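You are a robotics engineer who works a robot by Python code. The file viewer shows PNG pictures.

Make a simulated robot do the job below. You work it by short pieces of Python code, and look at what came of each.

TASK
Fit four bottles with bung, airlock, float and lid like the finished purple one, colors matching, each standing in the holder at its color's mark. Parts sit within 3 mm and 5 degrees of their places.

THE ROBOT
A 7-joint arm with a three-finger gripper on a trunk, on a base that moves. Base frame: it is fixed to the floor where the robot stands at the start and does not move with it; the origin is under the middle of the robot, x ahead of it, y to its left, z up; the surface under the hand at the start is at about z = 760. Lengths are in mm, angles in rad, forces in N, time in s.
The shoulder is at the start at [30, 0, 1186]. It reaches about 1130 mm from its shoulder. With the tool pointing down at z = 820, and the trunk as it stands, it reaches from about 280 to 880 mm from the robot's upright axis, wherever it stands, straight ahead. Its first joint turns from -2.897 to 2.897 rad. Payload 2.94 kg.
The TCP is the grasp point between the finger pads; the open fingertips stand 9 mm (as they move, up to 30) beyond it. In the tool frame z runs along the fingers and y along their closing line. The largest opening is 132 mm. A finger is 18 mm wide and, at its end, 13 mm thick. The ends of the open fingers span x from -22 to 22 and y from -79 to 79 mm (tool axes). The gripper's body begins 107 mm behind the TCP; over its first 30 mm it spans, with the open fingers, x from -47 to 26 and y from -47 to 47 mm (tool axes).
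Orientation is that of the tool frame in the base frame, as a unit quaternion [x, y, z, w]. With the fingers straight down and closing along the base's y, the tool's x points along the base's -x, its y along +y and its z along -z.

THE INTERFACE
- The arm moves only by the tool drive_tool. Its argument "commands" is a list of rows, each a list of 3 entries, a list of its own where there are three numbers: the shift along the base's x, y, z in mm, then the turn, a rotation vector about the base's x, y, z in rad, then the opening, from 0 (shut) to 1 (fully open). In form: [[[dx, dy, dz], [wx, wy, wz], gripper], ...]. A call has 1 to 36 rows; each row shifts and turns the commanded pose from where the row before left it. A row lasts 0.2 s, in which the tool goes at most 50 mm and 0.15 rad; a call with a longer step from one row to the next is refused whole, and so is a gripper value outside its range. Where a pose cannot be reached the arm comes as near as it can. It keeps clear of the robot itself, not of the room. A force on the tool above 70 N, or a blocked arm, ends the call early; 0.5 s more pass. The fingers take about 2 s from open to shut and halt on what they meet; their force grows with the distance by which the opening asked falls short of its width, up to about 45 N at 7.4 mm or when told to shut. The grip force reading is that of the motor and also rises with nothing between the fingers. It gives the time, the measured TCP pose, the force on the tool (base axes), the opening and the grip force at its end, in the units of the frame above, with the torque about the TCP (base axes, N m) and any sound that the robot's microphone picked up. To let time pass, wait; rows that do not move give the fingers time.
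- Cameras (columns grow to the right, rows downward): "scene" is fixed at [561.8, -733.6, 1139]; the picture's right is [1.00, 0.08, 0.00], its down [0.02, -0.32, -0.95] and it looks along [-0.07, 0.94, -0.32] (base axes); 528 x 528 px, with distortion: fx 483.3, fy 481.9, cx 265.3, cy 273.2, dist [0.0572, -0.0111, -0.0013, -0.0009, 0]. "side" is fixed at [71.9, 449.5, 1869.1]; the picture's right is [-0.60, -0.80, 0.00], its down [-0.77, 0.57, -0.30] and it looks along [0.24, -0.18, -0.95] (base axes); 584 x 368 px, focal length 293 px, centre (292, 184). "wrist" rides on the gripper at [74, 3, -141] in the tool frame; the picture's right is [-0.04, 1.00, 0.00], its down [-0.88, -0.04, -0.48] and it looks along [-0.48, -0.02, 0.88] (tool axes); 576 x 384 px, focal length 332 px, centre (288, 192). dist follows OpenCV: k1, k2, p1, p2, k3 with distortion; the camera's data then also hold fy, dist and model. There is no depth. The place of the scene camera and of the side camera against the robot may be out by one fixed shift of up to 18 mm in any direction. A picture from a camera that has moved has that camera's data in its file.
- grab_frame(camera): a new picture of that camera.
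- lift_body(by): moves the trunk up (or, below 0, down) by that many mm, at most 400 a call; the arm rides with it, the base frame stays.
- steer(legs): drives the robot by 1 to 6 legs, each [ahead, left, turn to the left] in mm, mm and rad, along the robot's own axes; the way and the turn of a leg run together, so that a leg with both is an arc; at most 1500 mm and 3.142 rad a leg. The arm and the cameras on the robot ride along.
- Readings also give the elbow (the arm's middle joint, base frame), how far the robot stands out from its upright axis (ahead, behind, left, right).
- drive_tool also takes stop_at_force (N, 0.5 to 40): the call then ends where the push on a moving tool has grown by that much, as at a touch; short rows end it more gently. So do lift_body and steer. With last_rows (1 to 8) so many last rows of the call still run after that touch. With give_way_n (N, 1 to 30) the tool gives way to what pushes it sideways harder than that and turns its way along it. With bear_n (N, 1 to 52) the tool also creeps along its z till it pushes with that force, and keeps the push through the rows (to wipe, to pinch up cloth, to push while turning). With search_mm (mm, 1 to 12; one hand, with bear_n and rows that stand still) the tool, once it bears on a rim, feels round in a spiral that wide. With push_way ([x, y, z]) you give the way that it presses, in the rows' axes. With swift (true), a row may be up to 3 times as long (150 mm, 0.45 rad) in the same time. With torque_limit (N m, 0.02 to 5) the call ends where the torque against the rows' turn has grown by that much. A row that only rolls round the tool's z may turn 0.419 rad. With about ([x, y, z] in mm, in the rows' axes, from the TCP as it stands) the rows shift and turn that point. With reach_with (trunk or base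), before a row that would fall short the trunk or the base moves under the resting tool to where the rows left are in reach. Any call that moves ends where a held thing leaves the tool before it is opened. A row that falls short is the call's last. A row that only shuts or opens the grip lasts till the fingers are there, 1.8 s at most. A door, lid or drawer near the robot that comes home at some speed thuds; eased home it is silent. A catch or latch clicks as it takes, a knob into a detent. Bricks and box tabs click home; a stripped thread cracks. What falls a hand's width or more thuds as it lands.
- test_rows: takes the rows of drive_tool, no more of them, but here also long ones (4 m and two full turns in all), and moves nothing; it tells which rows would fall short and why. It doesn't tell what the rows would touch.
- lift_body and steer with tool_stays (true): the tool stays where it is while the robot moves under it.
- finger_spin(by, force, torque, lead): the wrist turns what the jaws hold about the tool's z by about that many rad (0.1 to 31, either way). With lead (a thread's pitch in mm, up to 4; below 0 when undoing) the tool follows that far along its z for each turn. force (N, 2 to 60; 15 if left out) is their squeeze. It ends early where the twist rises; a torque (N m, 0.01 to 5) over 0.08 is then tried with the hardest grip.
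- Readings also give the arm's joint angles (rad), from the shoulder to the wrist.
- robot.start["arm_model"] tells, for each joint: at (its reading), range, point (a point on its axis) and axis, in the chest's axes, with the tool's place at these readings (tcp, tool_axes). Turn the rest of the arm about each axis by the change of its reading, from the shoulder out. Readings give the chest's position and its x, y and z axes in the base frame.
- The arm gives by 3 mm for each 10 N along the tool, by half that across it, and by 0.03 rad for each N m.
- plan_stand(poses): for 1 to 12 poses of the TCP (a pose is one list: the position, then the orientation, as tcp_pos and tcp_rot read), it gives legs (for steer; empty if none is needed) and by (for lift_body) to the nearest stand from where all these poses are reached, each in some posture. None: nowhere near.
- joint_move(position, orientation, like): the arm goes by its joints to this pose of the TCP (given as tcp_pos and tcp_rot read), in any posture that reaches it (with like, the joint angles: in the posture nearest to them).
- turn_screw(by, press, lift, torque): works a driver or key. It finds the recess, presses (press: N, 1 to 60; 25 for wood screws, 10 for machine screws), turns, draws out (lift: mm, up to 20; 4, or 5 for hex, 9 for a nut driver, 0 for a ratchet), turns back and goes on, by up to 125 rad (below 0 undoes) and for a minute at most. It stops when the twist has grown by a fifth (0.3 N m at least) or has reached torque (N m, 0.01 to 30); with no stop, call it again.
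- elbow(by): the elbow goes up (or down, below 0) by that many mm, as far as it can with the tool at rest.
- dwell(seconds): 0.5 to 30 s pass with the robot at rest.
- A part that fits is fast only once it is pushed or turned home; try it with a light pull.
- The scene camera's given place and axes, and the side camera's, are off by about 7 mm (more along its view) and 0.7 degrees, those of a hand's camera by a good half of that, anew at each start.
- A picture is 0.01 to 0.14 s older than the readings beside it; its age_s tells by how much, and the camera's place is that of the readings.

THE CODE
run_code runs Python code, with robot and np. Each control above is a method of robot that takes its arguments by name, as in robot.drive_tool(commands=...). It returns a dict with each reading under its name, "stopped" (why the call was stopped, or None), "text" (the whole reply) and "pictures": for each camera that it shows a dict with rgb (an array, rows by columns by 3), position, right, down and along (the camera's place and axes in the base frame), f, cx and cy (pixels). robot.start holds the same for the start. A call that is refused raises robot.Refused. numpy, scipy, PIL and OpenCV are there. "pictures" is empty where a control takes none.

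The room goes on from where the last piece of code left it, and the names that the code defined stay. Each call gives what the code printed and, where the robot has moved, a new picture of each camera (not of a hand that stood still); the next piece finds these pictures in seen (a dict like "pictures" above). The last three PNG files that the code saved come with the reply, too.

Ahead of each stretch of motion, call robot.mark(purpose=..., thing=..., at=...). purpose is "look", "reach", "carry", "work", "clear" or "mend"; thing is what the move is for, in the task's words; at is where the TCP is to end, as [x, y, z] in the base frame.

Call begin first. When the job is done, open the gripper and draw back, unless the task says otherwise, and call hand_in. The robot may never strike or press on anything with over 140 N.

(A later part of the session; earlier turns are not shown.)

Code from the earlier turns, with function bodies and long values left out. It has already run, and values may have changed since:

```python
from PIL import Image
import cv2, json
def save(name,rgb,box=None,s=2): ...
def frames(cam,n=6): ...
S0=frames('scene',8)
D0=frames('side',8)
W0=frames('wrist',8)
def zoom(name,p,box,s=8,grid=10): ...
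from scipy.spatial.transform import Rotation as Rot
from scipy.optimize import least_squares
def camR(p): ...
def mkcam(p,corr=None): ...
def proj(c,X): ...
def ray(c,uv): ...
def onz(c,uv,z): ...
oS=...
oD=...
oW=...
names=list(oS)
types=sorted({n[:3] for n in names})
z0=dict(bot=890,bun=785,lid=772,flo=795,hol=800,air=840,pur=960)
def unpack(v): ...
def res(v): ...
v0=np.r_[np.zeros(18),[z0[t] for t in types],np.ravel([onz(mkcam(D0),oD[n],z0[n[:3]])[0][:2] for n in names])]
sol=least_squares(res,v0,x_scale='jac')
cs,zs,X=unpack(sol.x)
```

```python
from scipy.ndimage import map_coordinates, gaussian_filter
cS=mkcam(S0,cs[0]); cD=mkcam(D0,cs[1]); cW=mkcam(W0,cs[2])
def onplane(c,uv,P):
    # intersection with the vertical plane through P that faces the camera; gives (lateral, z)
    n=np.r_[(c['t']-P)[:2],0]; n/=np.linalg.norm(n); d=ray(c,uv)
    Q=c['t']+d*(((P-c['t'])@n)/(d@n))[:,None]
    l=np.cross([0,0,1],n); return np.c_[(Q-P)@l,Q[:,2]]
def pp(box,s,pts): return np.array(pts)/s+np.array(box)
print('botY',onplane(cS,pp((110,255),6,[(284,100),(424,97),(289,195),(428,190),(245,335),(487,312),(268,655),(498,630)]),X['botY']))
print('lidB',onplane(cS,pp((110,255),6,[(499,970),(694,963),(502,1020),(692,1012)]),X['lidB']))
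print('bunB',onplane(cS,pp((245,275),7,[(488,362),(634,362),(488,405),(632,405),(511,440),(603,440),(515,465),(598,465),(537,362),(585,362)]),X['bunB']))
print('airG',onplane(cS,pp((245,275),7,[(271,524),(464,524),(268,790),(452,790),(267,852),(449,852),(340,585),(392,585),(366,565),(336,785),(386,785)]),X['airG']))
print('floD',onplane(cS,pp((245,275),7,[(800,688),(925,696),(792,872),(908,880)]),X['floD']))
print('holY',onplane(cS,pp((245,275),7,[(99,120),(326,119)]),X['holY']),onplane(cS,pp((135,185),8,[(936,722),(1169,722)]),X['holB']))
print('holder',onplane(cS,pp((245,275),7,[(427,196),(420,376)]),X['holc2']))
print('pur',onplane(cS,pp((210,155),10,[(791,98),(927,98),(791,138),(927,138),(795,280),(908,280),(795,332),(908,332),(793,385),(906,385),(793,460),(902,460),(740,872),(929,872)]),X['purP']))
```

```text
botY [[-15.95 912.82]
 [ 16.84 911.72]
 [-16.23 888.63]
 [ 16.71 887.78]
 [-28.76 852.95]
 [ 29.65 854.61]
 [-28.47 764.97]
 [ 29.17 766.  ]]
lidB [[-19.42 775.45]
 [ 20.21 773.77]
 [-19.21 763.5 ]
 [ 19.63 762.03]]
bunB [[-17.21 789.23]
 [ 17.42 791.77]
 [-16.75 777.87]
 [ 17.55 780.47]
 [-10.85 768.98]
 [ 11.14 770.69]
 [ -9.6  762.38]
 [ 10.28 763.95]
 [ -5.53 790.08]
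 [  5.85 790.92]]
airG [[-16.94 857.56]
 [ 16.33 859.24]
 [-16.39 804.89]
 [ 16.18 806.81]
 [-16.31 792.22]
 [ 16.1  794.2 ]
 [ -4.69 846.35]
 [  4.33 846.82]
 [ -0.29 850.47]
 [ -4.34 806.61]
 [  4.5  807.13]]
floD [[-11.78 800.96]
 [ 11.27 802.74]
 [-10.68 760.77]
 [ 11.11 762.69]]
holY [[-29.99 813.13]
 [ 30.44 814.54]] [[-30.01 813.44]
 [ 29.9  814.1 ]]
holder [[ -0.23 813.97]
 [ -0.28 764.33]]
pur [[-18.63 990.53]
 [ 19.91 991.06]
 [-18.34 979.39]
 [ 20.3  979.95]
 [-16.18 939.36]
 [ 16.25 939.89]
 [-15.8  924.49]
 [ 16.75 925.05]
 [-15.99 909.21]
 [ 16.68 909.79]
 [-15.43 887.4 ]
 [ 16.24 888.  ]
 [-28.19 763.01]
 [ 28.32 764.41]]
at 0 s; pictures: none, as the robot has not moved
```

```python
R0=Rot.from_quat([0,1,0,0])
def Ryaw(deg): return Rot.from_rotvec([0,0,np.radians(deg)])*R0
state=dict(r=robot.start,g=1.0)
LOG=[]   # wrist pictures with the pose readings
def pos(): return np.array(state['r']['tcp_pos'],float)
def rot(): return Rot.from_quat(state['r']['tcp_rot'])
def show(r,tag=''):
    e=(Rot.from_quat(r['tcp_rot'])*R0.inv()).as_rotvec()
    print(tag,'t',r['t'],'pos',np.array(r['tcp_pos']),'rot(deg)',np.degrees(e),'F',np.array(r['ft_force']),'T',np.array(r['wrist_torque']),'open',r['opening'],'gf',r['gripper_force'],'stop',r['stopped'])
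def drive(rows,tag='',**kw):
    r=robot.drive_tool(commands=[[list(map(float,a)),list(map(float,b)),float(g)] for a,b,g in rows],**kw)
    state['r']=r; state['g']=rows[-1][2]; show(r,tag)
    for l in r['text'].splitlines():
        if any(w in l.lower() for w in('sound','heard','click','thud','short','search','sank','felt')): print('   >>',l)
    return r
def smooth_path(P,rad=60):
    P=[np.array(p,float) for p in P]; out=[P[0]]
    for i in range(1,len(P)-1):
        a,b,c=P[i-1],P[i],P[i+1]; la,lc=np.linalg.norm(a-b),np.linalg.norm(c-b)
        rr=rad[i-1] if np.ndim(rad) else rad
        p0=b+(a-b)/la*min(rr,la*(0.5 if i>1 else 0.9)); p2=b+(c-b)/lc*min(rr,lc*(0.5 if i<len(P)-2 else 0.9))
        for t in np.linspace(0,1,12): out.append((1-t)**2*p0+2*t*(1-t)*b+t*t*p2)
    out.append(P[-1]); out=np.array(out)
    s=np.r_[0,np.cumsum(np.linalg.norm(np.diff(out,axis=0),axis=1))]
    return out,s
def plan(way,R=None,g=None,v=45,rad=60,gspan=(0,1),rspan=(0,1),nmin=2,acc=12):
    p0=pos(); out,s=smooth_path([p0]+list(way),rad); L=s[-1]
    w=np.zeros(3) if R is None else (R*rot().inv()).as_rotvec()
    g0=state['g']; g1=g0 if g is None else g
    for n in range(nmin,37):
        i=np.arange(n); st=np.minimum(v,acc*np.minimum(i+.7,n-i-.3))
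        if st.sum()<L and n<36: continue
        u=np.r_[0,np.cumsum(st)]/st.sum()
        k=np.clip((u-rspan[0])/(rspan[1]-rspan[0]),0,1)
        if np.diff(k).max()*np.linalg.norm(w)<=0.14: break
    Q=np.stack([np.interp(u*L,s,out[:,j]) for j in range(3)],1)
    kg=np.clip((np.arange(n+1)/n-gspan[0])/(gspan[1]-gspan[0]),0,1)
    return [(Q[i+1]-Q[i],w*(k[i+1]-k[i]),g0+(g1-g0)*kg[i+1]) for i in range(n)]
def go(way,R=None,g=None,tag='',kw={},**k):
    return drive(plan(way,R,g,**k),tag,**kw)
def snap(tag,n=4):
    p=frames('wrist',n); p['tcp']=pos(); p['Rt']=rot(); p['tag']=tag; p['open']=state['r']['opening']; LOG.append(p); return p
W0['tcp']=pos(); W0['Rt']=rot(); W0['tag']='start'; LOG.append(W0)
YAW=13; RY=Ryaw(YAW)
tgt=[386,-94,985]
robot.mark(purpose='reach',thing='yellow bottle',at=tgt)
r=go([tgt],RY,0.42,gspan=(0,0.5),v=30,acc=9)
print(r['text'])
p=snap('botY hover'); S1=frames('scene')
zoom('a.png',p,(0,0,576,384),2,50); zoom('b.png',S1,(90,100,260,310),5)
```

```text
t 3.0 pos [384.8 -91.7 986.7] rot(deg) [ 0.   -0.23 13.1 ] F [ 0.   0.5 -0.1] T [-0.05 -0.02 -0.02] open 54.7 gf 0.0 stop None
t: 3.0
tcp_pos: [384.8, -91.7, 986.7]
tcp_rot: [-0.114, 0.993, 0.0, 0.002]
ft_force: [0.0, 0.5, -0.1]
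wrist_torque: [-0.05, -0.02, -0.02]
opening: 54.7
gripper_force: 0.0
joint angles: [0.257, -0.122, 0.599, 2.119, 0.007, 0.541, -0.492]
elbow: [135.0, -29.7, 1588.6]
joints allow a turn about the tool's z of: [3.491, -2.443]
trunk travel left (down, up): [-250.0, 290.0]
robot x, y, heading: [2.0, 1.0, -0.002]
stands out: [445.0, 270.0, 286.0, 270.0]
chest position: [3.7, 0.7, 1184.7]
chest axes: [[1.0, 0.0, -0.0027], [0.0, 1.0, -0.0004], [0.0027, 0.0004, 1.0]]
at 3 s; pictures: scene, wrist, side, a.png, b.png
```

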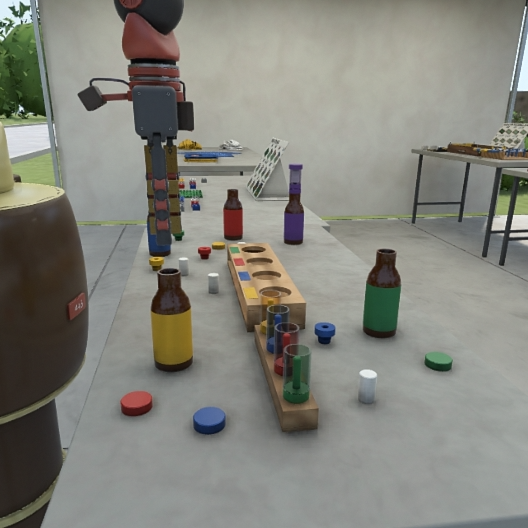

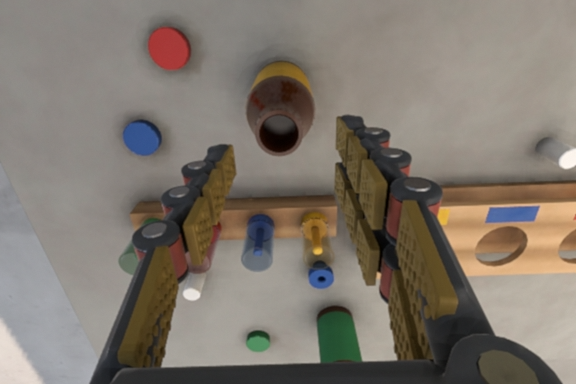

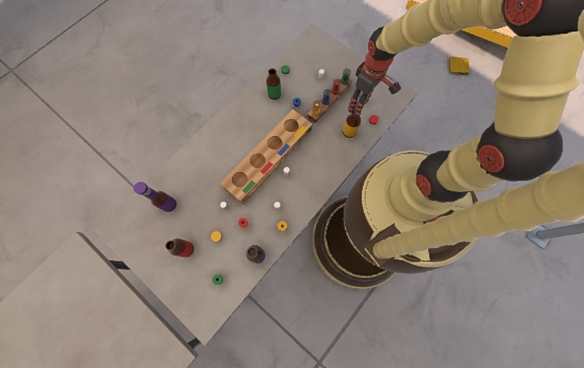

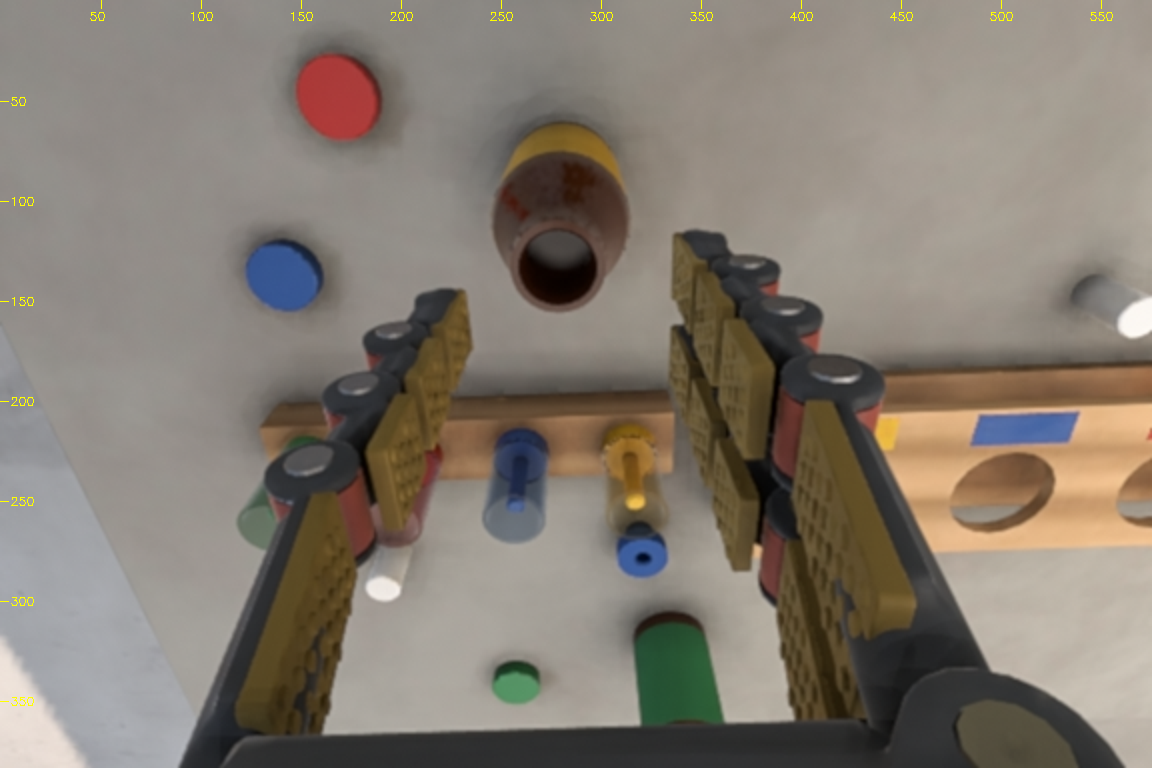

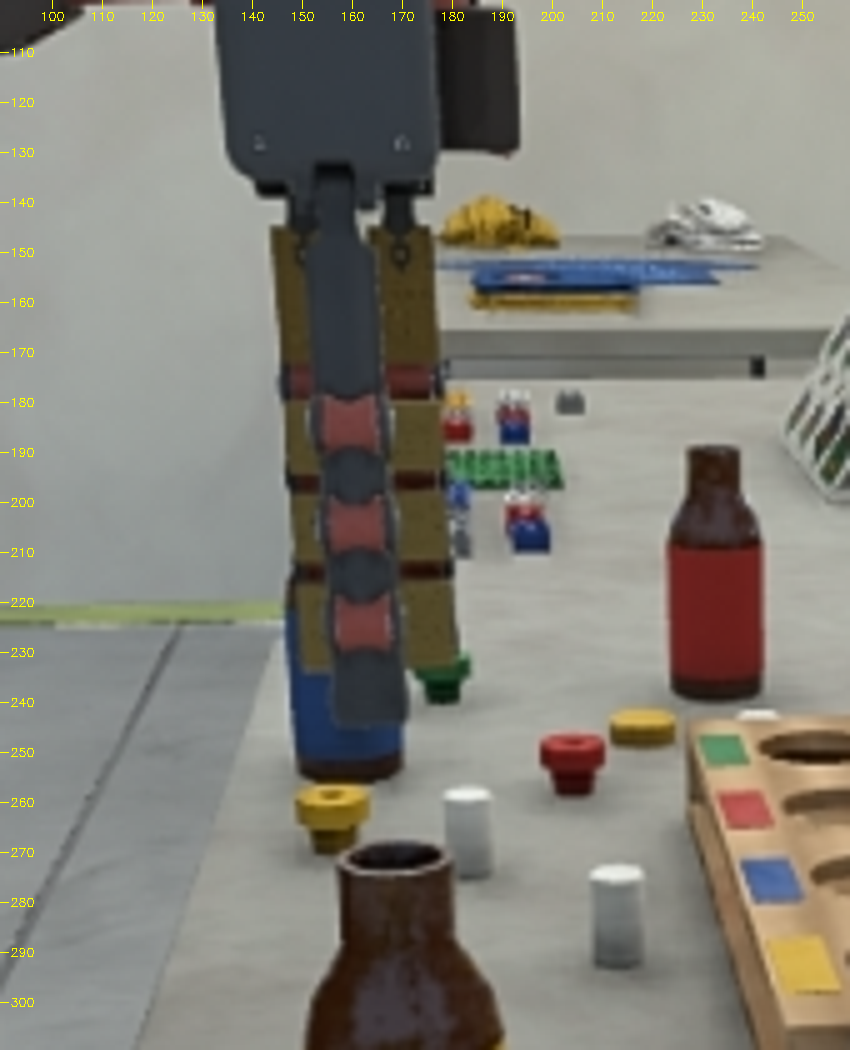

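```python
# nominal mount from readings
def mount(p):
    Rt=p['Rt'].as_matrix(); return Rt.T@(p['position']-p['tcp']), Rt.T@camR(p)
for p in LOG: print(mount(p)[0], Rot.from_matrix(mount(p)[1]).as_rotvec(degrees=True))
MT=np.mean([mount(p)[0] for p in LOG],0); MR=Rot.from_matrix([mount(p)[1] for p in LOG]).mean().as_matrix()
PAR={}   # name -> value array ; PRI name -> (mean, sigma)
PRI={}
def setp(n,v,sig=None,mean=None):
    PAR[n]=np.atleast_1d(np.array(v,float))
    if sig is not None: PRI[n]=(PAR[n].copy() if mean is None else np.atleast_1d(np.array(mean,float)),np.atleast_1d(np.array(sig,float)))
setp('cS',cs[0],[12]*3+[.01]*3,np.zeros(6)); setp('cD',cs[1],[12]*3+[.01]*3,np.zeros(6)); setp('cW',cs[2],[2.5]*3+[.005]*3,np.zeros(6))
setp('zt',762.5,5)
DIM=dict(bot_h=150,bot_rn=16.3,bot_ri=13,bot_r=29,bot_l0=10,bot_l1=90,lid_h=12,lid_r=19.5,bun_h=28,bun_r=17.2,bun_ri=5.5,bun_t=12,flo_h=40,flo_r=11.2,hol_h=52,hol_r=30,air_z=30.5,air_h=65,air_r=16.4,air_b=13)
for k,v in DIM.items(): setp(k,v,2)
for n in names:
    if n[:3] in('bot','lid','bun','flo','air') or n in('holG','holR','holB','holY'): setp(n,X[n][:2],20)
VIEWS={}
def addview(name,p,kind):
    v=dict(p=p,kind=kind,img=gaussian_filter(p['rgb'].astype(float),(0.5,0.5,0)),obs={})
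    if kind=='W': setp('v_'+name,np.zeros(6),[.6]*3+[.002]*3)
    VIEWS[name]=v; return v
def toolpose(name,Q=None):
    Q=Q or PAR; p=VIEWS[name]['p']; d=Q['v_'+name]
    return p['tcp']+d[:3], Rot.from_rotvec(d[3:]).as_matrix()@p['Rt'].as_matrix()
def wcam(t,Rt,Q=None):
    Q=Q or PAR; c=Q['cW']
    return dict(t=t+Rt@(MT+MR@c[:3]),R=Rt@MR@Rot.from_rotvec(c[3:]).as_matrix(),f=331.5,fy=331.5,cx=288.,cy=192.,dist=None)
def vcam(name,Q=None):
    Q=Q or PAR; v=VIEWS[name]
    if v['kind']=='W': return wcam(*toolpose(name,Q),Q)
    return mkcam(v['p'],Q['c'+v['kind']])
ZB={}  # base height of an instance above the table (function of the parameters)
def circles(n,Q):
    t=n[:3]; g=lambda k:Q[k][0]; zb=g('zt')+(ZB[n](Q) if n in ZB else 0)
    if t=='lid': return dict(top=(g('lid_r'),zb+g('lid_h')),bot=(g('lid_r'),zb))
    if t=='flo': return dict(top=(g('flo_r'),zb+g('flo_h')),bot=(g('flo_r'),zb))
    if t=='bun': return dict(top=(g('bun_r'),zb+g('bun_h')),hole=(g('bun_ri'),zb+g('bun_h')),bot=(g('bun_r'),zb+g('bun_h')-g('bun_t')))
    if t=='bot': return dict(top=(g('bot_rn'),zb+g('bot_h')),hole=(g('bot_ri'),zb+g('bot_h')),l1=(g('bot_r'),zb+g('bot_l1')),l0=(g('bot_r'),zb+g('bot_l0')))
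    if t=='hol': return dict(top=(g('hol_r'),zb+g('hol_h')))
    if t=='air':
        if n not in ZB: zb+=g('air_z')
        return dict(top=(g('air_r'),zb+g('air_h')),bot=(g('air_r'),zb))
# features: (circle, 'all'|'near'|'far') or ((c1,c2),'side')
FEAT=dict(lid=[('top','all'),('bot','near')],flo=[('top','all'),(('top','bot'),'side')],bun=[('top','far'),('hole','all'),('bot','near')],
 bot=[('top','far'),('hole','all'),('l1','near'),(('l0','l1'),'side')],hol=[('top','all')],air=[('top','far'),('bot','near'),(('top','bot'),'side')])
def featpts(n,f,cam,Q,u):
    C=circles(n,Q); c=Q[n][:2]; d=cam['t'][:2]-c; a0=np.arctan2(d[1],d[0]); D=np.hypot(*d)
    if f[1]=='side':
        (r,z1),(_,z2)=C[f[0][0]],C[f[0][1]]; h=np.arccos(min(r/D,1)); a=a0+np.where(u<.5,h,-h); z=z1+(z2-z1)*(0.12+0.76*((u*2)%1))
        P=np.c_[c[0]+r*np.cos(a),c[1]+r*np.sin(a),z]; T=np.tile([0,0,1.],(len(u),1))
    else:
        r,z=C[f[0]]; h=np.arccos(min(r/D,1))
        a={'all':a0+u*2*np.pi,'near':a0+(2*u-1)*h*.85,'far':a0+h+u*(2*np.pi-2*h)}[f[1]]
        P=np.c_[c[0]+r*np.cos(a),c[1]+r*np.sin(a),np.full(len(u),z)]; T=np.c_[-np.sin(a),np.cos(a),0*a]
    return P,T
def edges(img,uv,nrm,w,thr=4):
    s=np.arange(-w-.5,w+.51,.25); pts=uv[:,None,:]+nrm[:,None,:]*s[None,:,None]-.5
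    prof=np.stack([map_coordinates(img[...,c],[pts[...,1],pts[...,0]],order=1,mode='nearest') for c in range(3)],-1)
    G=np.linalg.norm(prof[:,4:]-prof[:,:-4],axis=2); ss=s[2:-2]
    G=gaussian_filter(G,(0,1.2),mode='nearest'); k=np.argmax(G*np.exp(-.5*(ss/(1.3*w))**2),1); i=np.arange(len(k))
    for _ in range(3):
        kk=np.clip(k,1,len(ss)-2); k=kk+np.argmax(np.stack([G[i,kk-1],G[i,kk],G[i,kk+1]],1),1)-1
    ok=(k>0)&(k<len(ss)-1); k=np.clip(k,1,len(ss)-2); a,b,c=G[i,k-1],G[i,k],G[i,k+1]
    off=ss[k]+.25*np.clip(.5*(a-c)/np.minimum(a-2*b+c,-1e-6),-1,1)
    H,W=img.shape[:2]; ok&=(b>thr)&(uv[:,0]>3)&(uv[:,0]<W-3)&(uv[:,1]>3)&(uv[:,1]<H-3)
    return uv+nrm*off[:,None],ok
def observe(vn,objs=None,w=2,N=24):
    v=VIEWS[vn]; cam=vcam(vn)
    if objs is not None: v['objs']=objs
    v['obs']={}
    for o in v['objs']:
        n,fs=(o,FEAT[o[:3]]) if isinstance(o,str) else o
        for f in fs:
            u=(np.arange(N)+.5)/N; P,T=featpts(n,f,cam,PAR,u); uv=proj(cam,P); tt=proj(cam,P+T*.1)-uv
            tt/=np.linalg.norm(tt,axis=1)[:,None]; nr=np.c_[tt[:,1],-tt[:,0]]
            e,ok=edges(v['img'],uv,nr,w)
            if v.get('mask') is not None:
                H,W=v['mask'].shape; ok&=~v['mask'][np.clip(uv[:,1].astype(int),0,H-1),np.clip(uv[:,0].astype(int),0,W-1)]
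            if ok.sum()>=3: v['obs'][(n,f)]=(u[ok],e[ok],nr[ok])
def vres(vn,Q):
    cam=vcam(vn,Q); r=[]
    for (n,f),(u,e,nr) in VIEWS[vn]['obs'].items():
        r.append(((proj(cam,featpts(n,f,cam,Q,u)[0])-e)*nr).sum(1))
    return np.concatenate(r) if r else np.zeros(0)
def solve(views,free,its=3,sig=.5,verbose=True):
    free=[f for f in free if f in PAR]; idx={}; k=0
    for f in free: idx[f]=np.arange(k,k+len(PAR[f])); k+=len(PAR[f])
    for it in range(its):
        H=np.zeros((k,k)); b=np.zeros(k); tot=[]
        for vn in views:
            r0=vres(vn,PAR)
            if not len(r0): continue
            used={n for n,_ in VIEWS[vn]['obs']}
            rel=[f for f in free if f in used or f=='v_'+vn or f=='c'+VIEWS[vn]['kind'] or f in DIM or f=='zt']
            J=np.zeros((len(r0),k))
            for f in rel:
                for j in range(len(PAR[f])):
                    e=1e-5 if (len(PAR[f])==6 and j>=3) else 1e-3
                    Q=dict(PAR); Q[f]=PAR[f].copy(); Q[f][j]+=e; J[:,idx[f][j]]=(vres(vn,Q)-r0)/e
            w=1/(1+(r0/.5)**2)/sig**2; H+=J.T@(J*w[:,None]); b+=J.T@(w*r0); tot.append((vn,len(r0),round(float(np.median(np.abs(r0))),2)))
        for f in free:
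            if f in PRI:
                m,s=PRI[f]; s=np.broadcast_to(s,PAR[f].shape); H[idx[f],idx[f]]+=1/s**2; b[idx[f]]+=(PAR[f]-m)/s**2
        d=-np.linalg.solve(H,b)
        for f in free: PAR[f]=PAR[f]+d[idx[f]]
    if verbose: print(tot)
    Cv=np.linalg.inv(H); return {f:np.sqrt(np.diag(Cv)[idx[f]]) for f in free}
def overlay(vn,name,box=None,s=2):
    v=VIEWS[vn]; H,W=v['img'].shape[:2]; box=box or (0,0,W,H); a=zoom(name,v['p'],box,s,0); cam=vcam(vn)
    for (n,f),(u,e,nr) in v['obs'].items():
        uv=proj(cam,featpts(n,f,cam,PAR,u)[0])
        for q in (e-box[:2])*s: cv2.circle(a,(int(q[0]),int(q[1])),1,(255,0,255),-1)
        for q in (uv-box[:2])*s: cv2.circle(a,(int(q[0]),int(q[1])),1,(0,255,255),-1)
    Image.fromarray(a).save(name)
addview('S0',S0,'S'); addview('D0',D0,'D'); addview('w0',LOG[0],'W'); addview('w1',LOG[1],'W')
top=[('top','all')]
observe('S0',['lidR','lidB','lidG','lidY','floB','floC','floD','bunB','bunY','bunR','botY','botG',('botB',FEAT['bot'][2:]),('botR',FEAT['bot'][2:]),'holG','holR','holB','airG',('airR',[('top','far')]),('airB',[('top','far')])],1.5)
observe('D0',[(n,top) for n in['lidR','lidB','lidG','lidY','floA','floB','floC','floD','holG','holR','holB','holY']]+[(n,[('top','far')]) for n in['bunB','bunG','bunR','bunY']]+[(n,[('hole','all')]) for n in['botY','botG','botR','botB']],1.2,12)
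observe('w0',['lidB','lidG','floD','airG','airR','airB',('holY',[('top','near')]),('botY',[('top','far'),('hole','all')])],3)
observe('w1',['lidB','lidR','lidG','botY',('floD',top),('floC',top),'airB',('airY',[('bot','near'),(('top','bot'),'side')]),'holB',('bunB',[('top','far'),('hole','all')]),('botG',[(('l0','l1'),'side')])],4)
overlay('w1','a.png'); overlay('S0','b.png',(110,180,470,450),3); overlay('w0','c.png')
```

```text
[  73.88    5.5  -140.65] [-21.97 -22.87  90.31]
[  75.11    3.48 -141.  ] [-21.98 -22.87  90.42]
at 3 s; pictures: a.png, b.png, c.png
```

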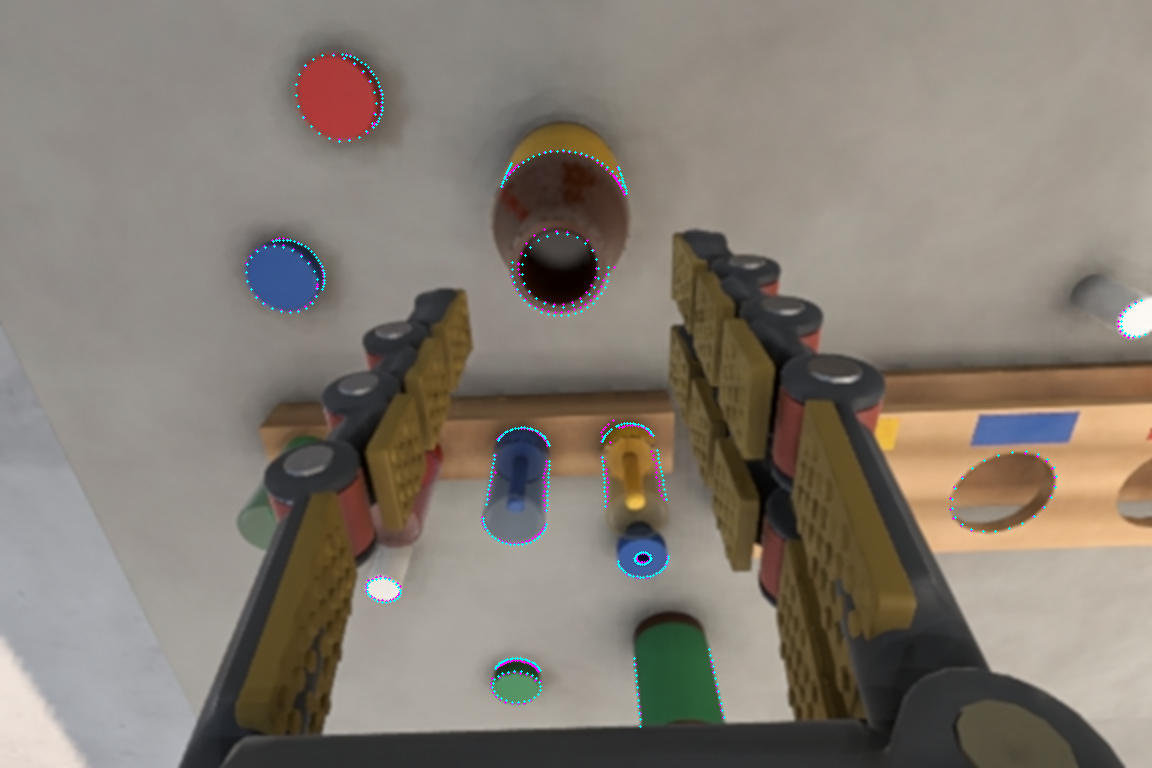

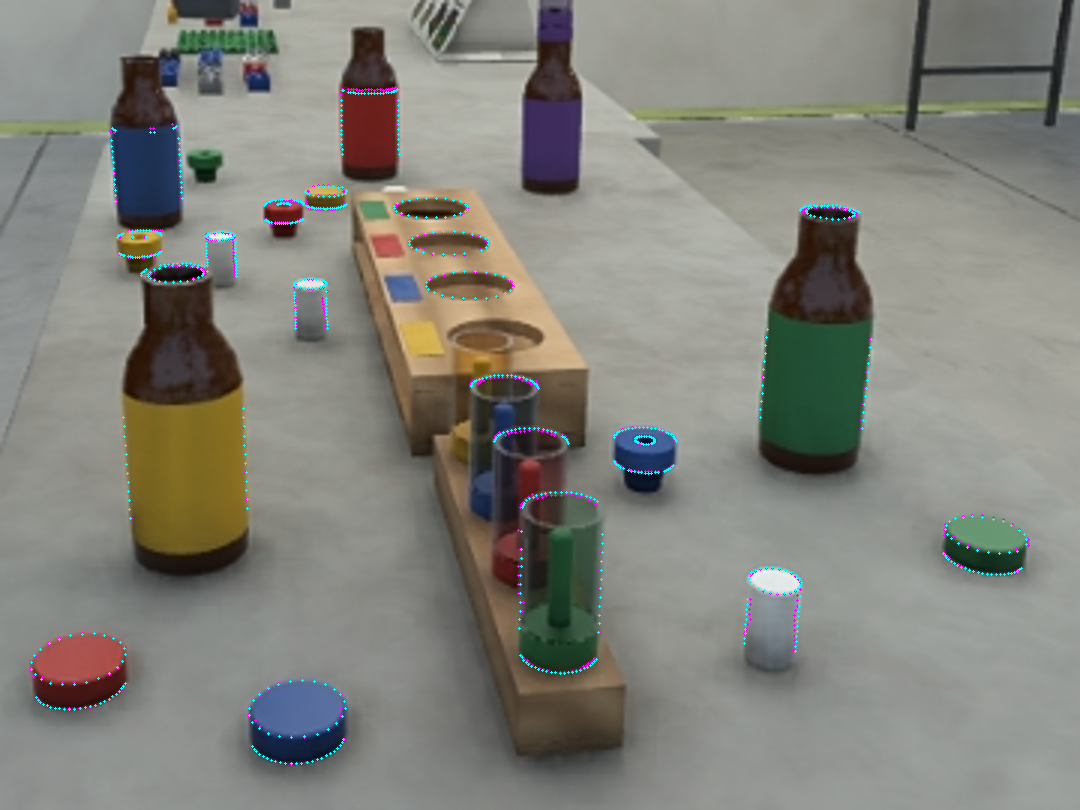

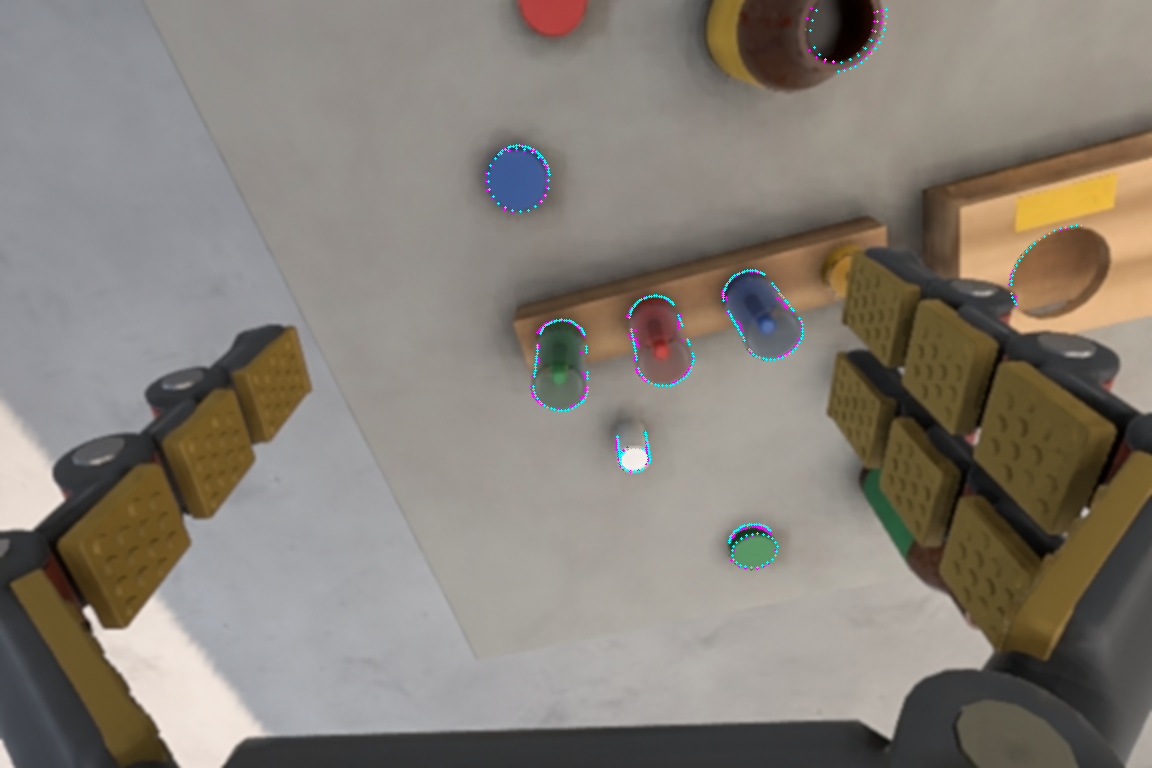

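```python
MT=np.array([74.,3.,-141.])
def usecam(p):
    # tool pose implied by the camera's own data
    Rt=camR(p)@MR.T; p['tcp_read']=p.get('tcp_read',p['tcp']); p['Rt_read']=p.get('Rt_read',p['Rt'])
    p['Rt']=Rot.from_matrix(Rt); p['tcp']=np.array(p['position'])-Rt@MT
for p in LOG: usecam(p); print(p['tcp'],p['tcp_read'])
def fullsolve(its=2,w=1.5,views=None):
    views=views or list(VIEWS)
    for i in range(its):
        sd=solve(views,list(PAR),2,verbose=(i==its-1))
        for vn in views: observe(vn,None,w if VIEWS[vn]['kind']=='W' else 1.2,24 if VIEWS[vn]['kind']!='D' else 12)
    return sd
sd=fullsolve(3)
def report(sd,keys=None):
    for k in keys or PAR:
        v=PAR[k]
        print(k, np.r_[v[:3],np.degrees(v[3:])] if len(v)==6 else v, '+-',sd[k][:3])
report(sd)
cS=vcam('S0'); t,Rt=toolpose('w1')
def toolplane(c,uv,t,Rt,axis,val):
    d=ray(c,uv)@Rt; o=(c['t']-t)@Rt; return o+d*((val-o[axis])/d[:,axis])[:,None]
print('thumb',toolplane(cS,pp((90,100),5,[(333,726),(408,724)]),t,Rt,1,-37))
print('fingers',toolplane(cS,pp((90,100),5,[(303,671),(459,668)]),t,Rt,1,27.3))
zoom('a.png',LOG[1],(180,100,400,260),5)
```

```text
[ 453.82 -203.77 1067.85] [ 453.7 -206.3 1068.2]
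[383.62 -91.52 986.69] [384.8 -91.7 986.7]
[('S0', 934, 0.17), ('D0', 231, 0.12), ('w0', 377, 0.15), ('w1', 464, 0.15)]
cS [  7.69  12.49 -10.29   0.31   0.37  -0.53] +- [2.94 2.31 3.25]
cD [15.58  2.32  9.41  0.25 -0.14 -0.27] +- [4.15 3.71 4.51]
cW [-0.01  2.03  0.18 -0.19  0.22 -0.06] +- [1.85 1.96 2.1 ]
zt [762.25] +- [2.6]
bot_h [149.56] +- [0.63]
bot_rn [16.17] +- [0.11]
bot_ri [13.25] +- [0.09]
bot_r [28.84] +- [0.14]
bot_l0 [10.] +- [2.]
bot_l1 [93.71] +- [0.42]
lid_h [12.12] +- [0.16]
lid_r [19.45] +- [0.1]
bun_h [27.68] +- [0.24]
bun_r [17.03] +- [0.17]
bun_ri [5.07] +- [0.15]
bun_t [11.51] +- [0.26]
flo_h [39.37] +- [0.24]
flo_r [11.16] +- [0.09]
hol_h [51.49] +- [0.33]
hol_r [29.93] +- [0.17]
air_z [31.16] +- [0.25]
air_h [63.55] +- [0.36]
air_r [16.42] +- [0.09]
air_b [13.] +- [2.]
botB [199.53 493.16] +- [2.86 3.32]
botR [372.4  691.69] +- [3.38 4.02]
botY [386.73 -95.85] +- [1.91 1.91]
botG [719.49  49.68] +- [2.67 2.51]
bunG [211.01 650.16] +- [3.34 3.91]
bunR [325.89 468.57] +- [2.8  3.22]
bunY [229.58 358.84] +- [2.55 2.86]
bunB [620.73   2.32] +- [2.38 2.28]
lidY [345.1  577.13] +- [3.1 3.6]
lidR [ 368.44 -212.67] +- [1.9  1.93]
lidB [ 468.78 -241.21] +- [2.03 2.03]
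lidG [792.15 -61.2 ] +- [2.83 2.57]
floA [421.43 490.25] +- [3.   3.35]
floB [302.49 329.69] +- [2.47 2.79]
floC [393.53 220.22] +- [2.27 2.47]
floD [ 669.34 -168.23] +- [2.44 2.29]
holG [463.59 387.48] +- [2.72 3.03]
holR [486.29 290.19] +- [2.54 2.77]
holB [508.96 193.7 ] +- [2.38 2.49]
holY [531.66  96.49] +- [2.29 2.31]
airG [ 574.39 -218.37] +- [2.22 2.14]
airR [ 559.64 -155.29] +- [2.17 2.09]
airB [545.26 -92.08] +- [2.16 2.08]
airY [531.19 -27.6 ] +- [2.17 2.11]
v_w0 [-0.41 -0.46 -0.2  -0.   -0.05 -0.06] +- [0.51 0.52 0.48]
v_w1 [0.4  0.56 0.25 0.02 0.03 0.08] +- [0.51 0.51 0.48]
thumb [[ 11.11 -37.    26.99]
 [ -8.57 -37.    27.08]]
fingers [[ 22.97  27.3   27.14]
 [-21.78  27.3   27.5 ]]
at 3 s; pictures: a.png
```

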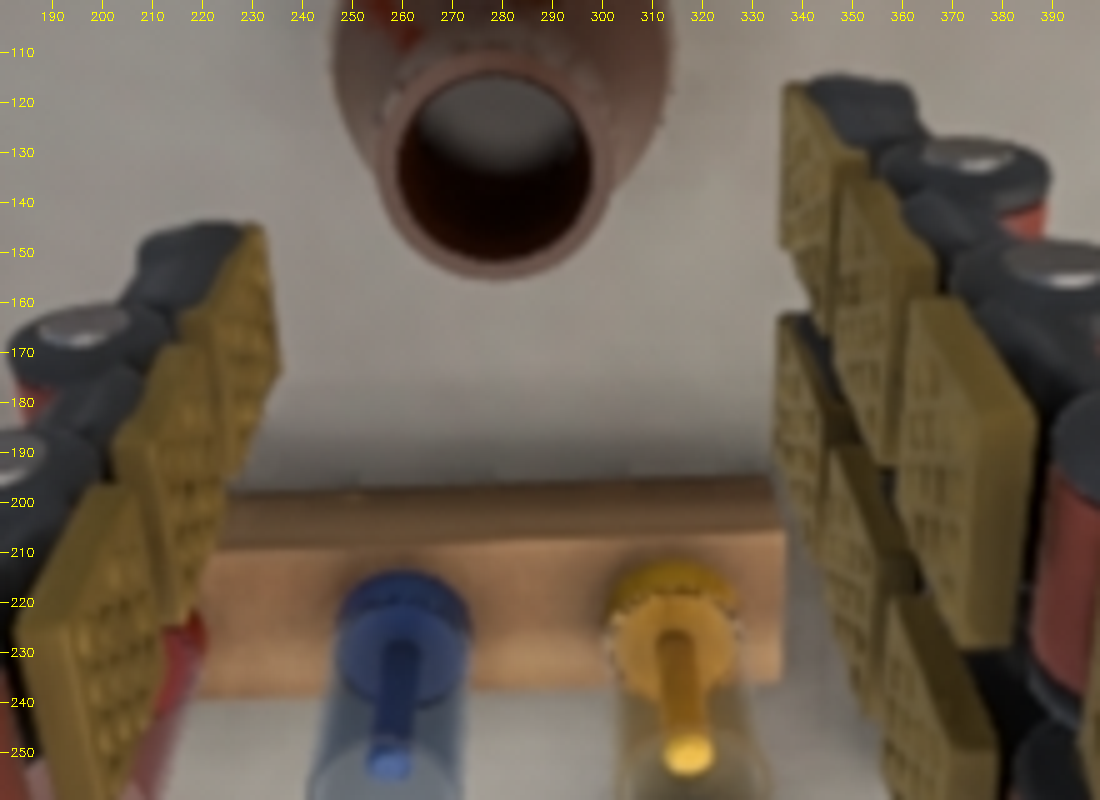

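```python
tc=wcam(np.zeros(3),np.eye(3))
uvp=pp((180,100),5,[(261,224),(283,372),(783,85),(780,247),(777,317),(771,445)])
Pp=np.array([[9,-27.35,27],[-9,-27.35,27],[22,27.35,27],[4,27.35,27],[-4,27.35,27],[-22,27.35,27]])
print(np.c_[proj(tc,Pp),uvp])
print(onz(tc,uvp,27))
print(onz(tc,uvp,25))
```

```text
[[235.5  146.74 232.2  144.8 ]
 [239.18 176.73 236.6  174.4 ]
 [337.8  119.   336.6  117.  ]
 [336.74 151.49 336.   149.4 ]
 [336.3  164.95 335.4  163.4 ]
 [335.37 193.3  334.2  189.  ]]
[[ 10.18 -28.99  27.  ]
 [ -7.48 -28.64  27.  ]
 [ 23.08  26.7   27.  ]
 [  5.23  26.91  27.  ]
 [ -3.04  26.82  27.  ]
 [-19.13  26.59  27.  ]]
[[ 10.91 -28.61  25.  ]
 [ -6.54 -28.27  25.  ]
 [ 23.66  26.42  25.  ]
 [  6.02  26.63  25.  ]
 [ -2.15  26.54  25.  ]
 [-18.05  26.31  25.  ]]
at 3 s; pictures: none, as the robot has not moved
```

```python
EXTRA=[]  # (function(Q)->normalised residuals, [parameter names])
setp('tipz55',27,2)
def f_pad(Q):
    P=Pp.copy(); P[:,2]=Q['tipz55'][0]; return ((proj(wcam(np.zeros(3),np.eye(3),Q),P)-uvp)/1.0).ravel()
EXTRA.append((f_pad,['cW','tipz55']))
uvs=pp((90,100),5,[(333,726),(408,724),(303,671),(459,668)])
def f_tipS(Q):
    z=Q['tipz55'][0]; t,Rt=toolpose('w1',Q); P=np.array([[9.8,-37,z],[-9.8,-37,z],[22.3,27.3,z],[-22.3,27.3,z]])
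    return ((proj(vcam('S0',Q),t+P@Rt.T)-uvs)/.6).ravel()
EXTRA.append((f_tipS,['cS','v_w1','tipz55']))
def solve(views,free,its=3,sig=.5,verbose=True):
    free=[f for f in free if f in PAR]; idx={}; k=0
    for f in free: idx[f]=np.arange(k,k+len(PAR[f])); k+=len(PAR[f])
    def jac(fn,rel):
        r0=fn(PAR); J=np.zeros((len(r0),k))
        for f in rel:
            if f not in idx: continue
            for j in range(len(PAR[f])):
                e=1e-5 if (len(PAR[f])==6 and j>=3) else 1e-3
                Q=dict(PAR); Q[f]=PAR[f].copy(); Q[f][j]+=e; J[:,idx[f][j]]=(fn(Q)-r0)/e
        return r0,J
    for it in range(its):
        H=np.zeros((k,k)); b=np.zeros(k); tot=[]
        for vn in views:
            v=VIEWS[vn]; tot_r=[]
            byobj={}
            for key,val in v['obs'].items(): byobj.setdefault(key[0],[]).append((key[1],val))
            for n,L in byobj.items():
                def fn(Q):
                    cam=vcam(vn,Q); return np.concatenate([((proj(cam,featpts(n,f,cam,Q,u)[0])-e)*nr).sum(1) for f,(u,e,nr) in L])
                rel=[n,'v_'+vn,'c'+v['kind'],'zt']+[d for d in DIM if d[:3]==n[:3]]+DEP.get(n,[])
                r0,J=jac(fn,list(dict.fromkeys(rel)))
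                w=1/(1+(r0/.5)**2)/sig**2; H+=J.T@(J*w[:,None]); b+=J.T@(w*r0); tot_r.append(r0)
            if tot_r: r0=np.concatenate(tot_r); tot.append((vn,len(r0),round(float(np.median(np.abs(r0))),2)))
        for fn,rel in EXTRA:
            if any(f in idx for f in rel):
                r0,J=jac(fn,rel); w=1/(1+(r0/2)**2); H+=J.T@(J*w[:,None]); b+=J.T@(w*r0)
        for f in free:
            if f in PRI:
                m,s=PRI[f]; s=np.broadcast_to(s,PAR[f].shape); H[idx[f],idx[f]]+=1/s**2; b[idx[f]]+=(PAR[f]-m)/s**2
        d=-np.linalg.solve(H,b)
        for f in free: PAR[f]=PAR[f]+d[idx[f]]
    if verbose: print(tot[-6:])
    Cv=np.linalg.inv(H); return {f:np.sqrt(np.diag(Cv)[idx[f]]) for f in free}
DEP={}
for k in('v_w0','v_w1'): PRI[k]=(np.zeros(6),np.array([.8]*3+[.002]*3))
sd=fullsolve(2); report(sd,['cW','zt','tipz55','botY','holY','bot_h','v_w0','v_w1'])
def setcur(t,Rt):
    state['t']=np.array(t,float); state['R']=Rot.from_matrix(Rt) if not isinstance(Rt,Rot) else Rt
def camtool(r):
    p=r['pictures'].get('wrist')
    if p is None: return np.array(r['tcp_pos'],float),Rot.from_quat(r['tcp_rot'])
    Rt=camR(p)@MR.T; return np.array(p['position'])-Rt@MT,Rot.from_matrix(Rt)
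def pos(): return state['t'].copy()
def rot(): return state['R']
def drive(rows,tag='',**kw):
    r=robot.drive_tool(commands=[[list(map(float,a)),list(map(float,b)),float(g)] for a,b,g in rows],**kw)
    state['r']=r; state['g']=rows[-1][2]; show(r,tag); t,R=camtool(r); setcur((t+np.array(r['tcp_pos']))/2,R)
    print('    cam-derived',t,np.degrees((R*R0.inv()).as_rotvec()))
    std=('t:','tcp_','ft_force','wrist_torque','opening:','gripper_force','joint','elbow','trunk','robot x','stands out','chest','at ')
    for l in r['text'].splitlines():
        if not l.startswith(std): print('   >>',l)
    return r
def snap(tag,n=4):
    p=frames('wrist',n); r=state['r']; p['tcp']=np.array(r['tcp_pos'],float); p['Rt']=Rot.from_quat(r['tcp_rot']); usecam(p); p['tag']=tag; p['open']=r['opening']; LOG.append(p); return p
setcur(*toolpose('w1'))
zt=PAR['zt'][0]; tgt=np.r_[PAR['botY'],zt+PAR['bot_h'][0]+6]
print(pos(),tgt)
robot.mark(purpose='reach',thing='yellow bottle',at=list(tgt))
r=go([np.r_[tgt[:2],tgt[2]+35],tgt],RY,0.36,v=20,acc=7,rad=15)
p=snap('botY pre')
r=drive([(np.zeros(3),np.zeros(3),26/132)],'close')
p=snap('botY held'); S1=frames('scene')
zoom('a.png',LOG[-2],(160,80,420,300),4,20);zoom('b.png',p,(160,80,420,300),4,20); zoom('c.png',S1,(120,200,230,380),5)
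```

```text
[('S0', 934, 0.17), ('D0', 231, 0.12), ('w0', 375, 0.16), ('w1', 467, 0.15)]
cW [ 0.78  3.12  0.89 -0.17  0.25 -0.05] +- [0.44 0.78 1.41]
zt [762.62] +- [1.91]
tipz55 [26.96] +- [1.49]
botY [387.72 -94.89] +- [0.64 0.65]
holY [532.52  97.32] +- [1.11 1.2 ]
bot_h [149.28] +- [0.59]
v_w0 [-0.57 -0.3  -0.27  0.   -0.03 -0.07] +- [0.61 0.63 0.61]
v_w1 [0.51 0.44 0.35 0.01 0.04 0.08] +- [0.6  0.61 0.61]
[384.12 -91.08 987.04] [387.72 -94.89 917.9 ]
 t 5.3 pos [389.2 -96.3 917.4] rot(deg) [ 0.11  0.   13.1 ] F [-0.6 -0.2 -0.1] T [0.01 0.   0.  ] open 51.5 gf 0.7 stop None
    cam-derived [389.2 -96.3 917.4] [ 0.11  0.   13.1 ]
close t 6.3 pos [389.3 -96.1 917.4] rot(deg) [ 0.11  0.11 13.1 ] F [-0.5  0.5  0. ] T [ 0.02  0.   -0.02] open 26.0 gf 0.0 stop None
    cam-derived [389.3 -96.1 917.4] [ 0.11  0.11 13.1 ]
   >> mean force: [0.05, 0.07, 0.1]
at 6 s; pictures: scene, wrist, side, a.png, b.png, c.png
```

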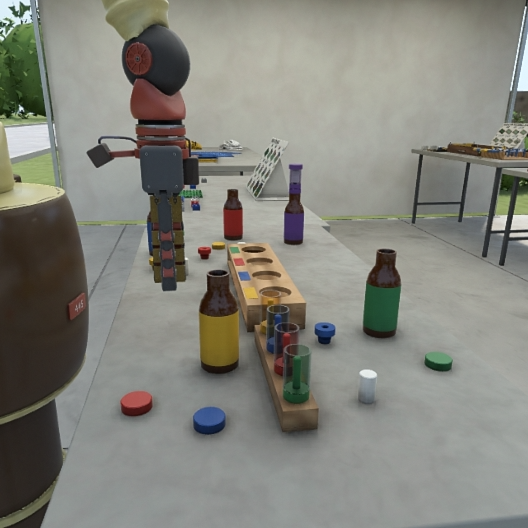

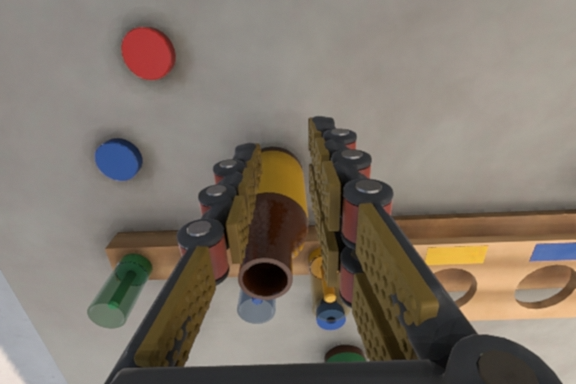

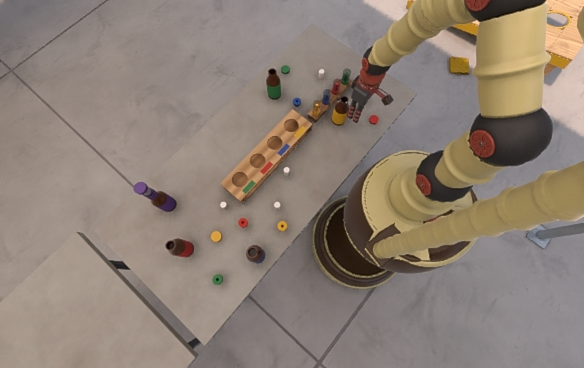

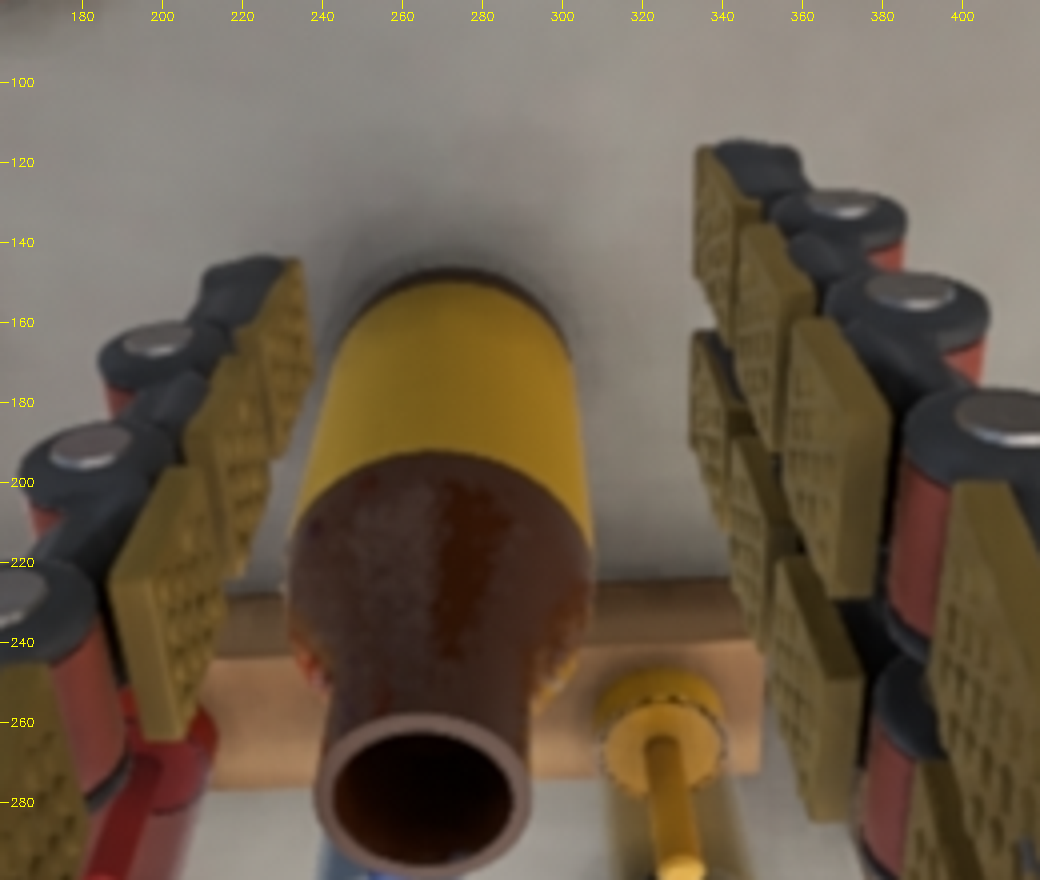

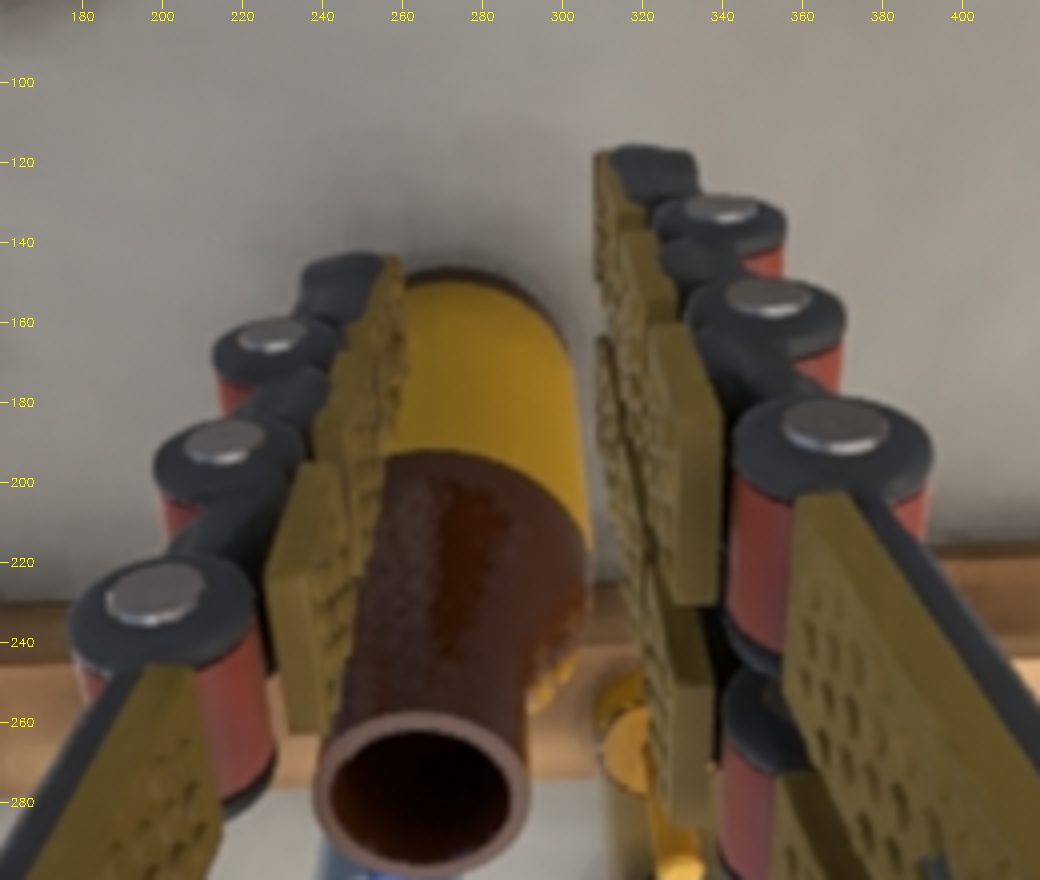

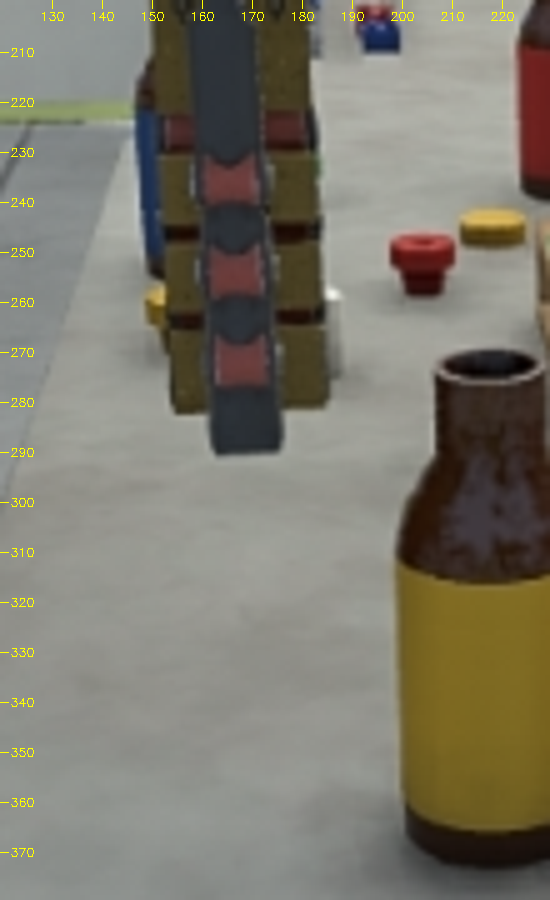

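```python
D1=frames('side')
d=np.abs(S1['rgb']-S0['rgb']).max(2); Image.fromarray(np.clip(d*4,0,255).astype(np.uint8)).resize((1056,1056)).save('a.png')
d=np.abs(D1['rgb']-D0['rgb']).max(2); Image.fromarray(np.clip(d*4,0,255).astype(np.uint8)).resize((1168,736)).save('b.png')
addview('w2',LOG[2],'W'); PRI['v_w2']=PRI['v_w1']
q=onz(vcam('w2'),[265.5,279.5],zt+PAR['bot_h'][0])[0]; print(q)
setp('botY2',q[:2],20)
observe('w2',['lidB','lidR',('botY2',[('top','all'),('hole','all'),('l1','near'),('l0','near'),(('l0','l1'),'side')]),'airG','holB',('holY',[('top','far')]),('airY',[('bot','near')])],3)
addview('S1',S1,'S'); observe('S1',['botY2'],2.5)
sd=fullsolve(3); report(sd,['cW','zt','tipz55','botY','botY2','holY','bot_h','bot_l0','v_w0','v_w1','v_w2'])
overlay('w2','c.png')
for p in LOG: print(p['tag'],p['tcp'],p['tcp_read'])
```

```text
[457.6  -94.26 911.9 ]
[('S0', 934, 0.18), ('D0', 231, 0.12), ('w0', 376, 0.15), ('w1', 464, 0.14), ('w2', 317, 0.14), ('S1', 89, 0.26)]
cW [ 0.86  3.39  0.88 -0.09  0.23 -0.07] +- [0.4  0.76 1.39]
zt [762.3] +- [1.79]
tipz55 [26.98] +- [1.49]
botY [387.6  -94.76] +- [0.53 0.54]
botY2 [458.57 -94.09] +- [0.58 0.56]
holY [532.46  97.45] +- [1.   1.02]
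bot_h [149.33] +- [0.54]
bot_l0 [4.22] +- [0.5]
v_w0 [-0.64 -0.23 -0.21  0.   -0.08 -0.09] +- [0.55 0.56 0.56]
v_w1 [ 0.34  0.57  0.2   0.04 -0.02  0.03] +- [0.49 0.49 0.48]
v_w2 [ 0.24 -0.2   0.09 -0.05  0.12  0.07] +- [0.49 0.5  0.53]
start [ 453.82 -203.77 1067.85] [ 453.7 -206.3 1068.2]
botY hover [383.62 -91.52 986.69] [384.8 -91.7 986.7]
botY pre [388.12 -95.35 917.48] [389.2 -96.3 917.4]
botY held [388.12 -95.15 917.46] [389.3 -96.1 917.4]
at 6 s; pictures: a.png, b.png, c.png
```

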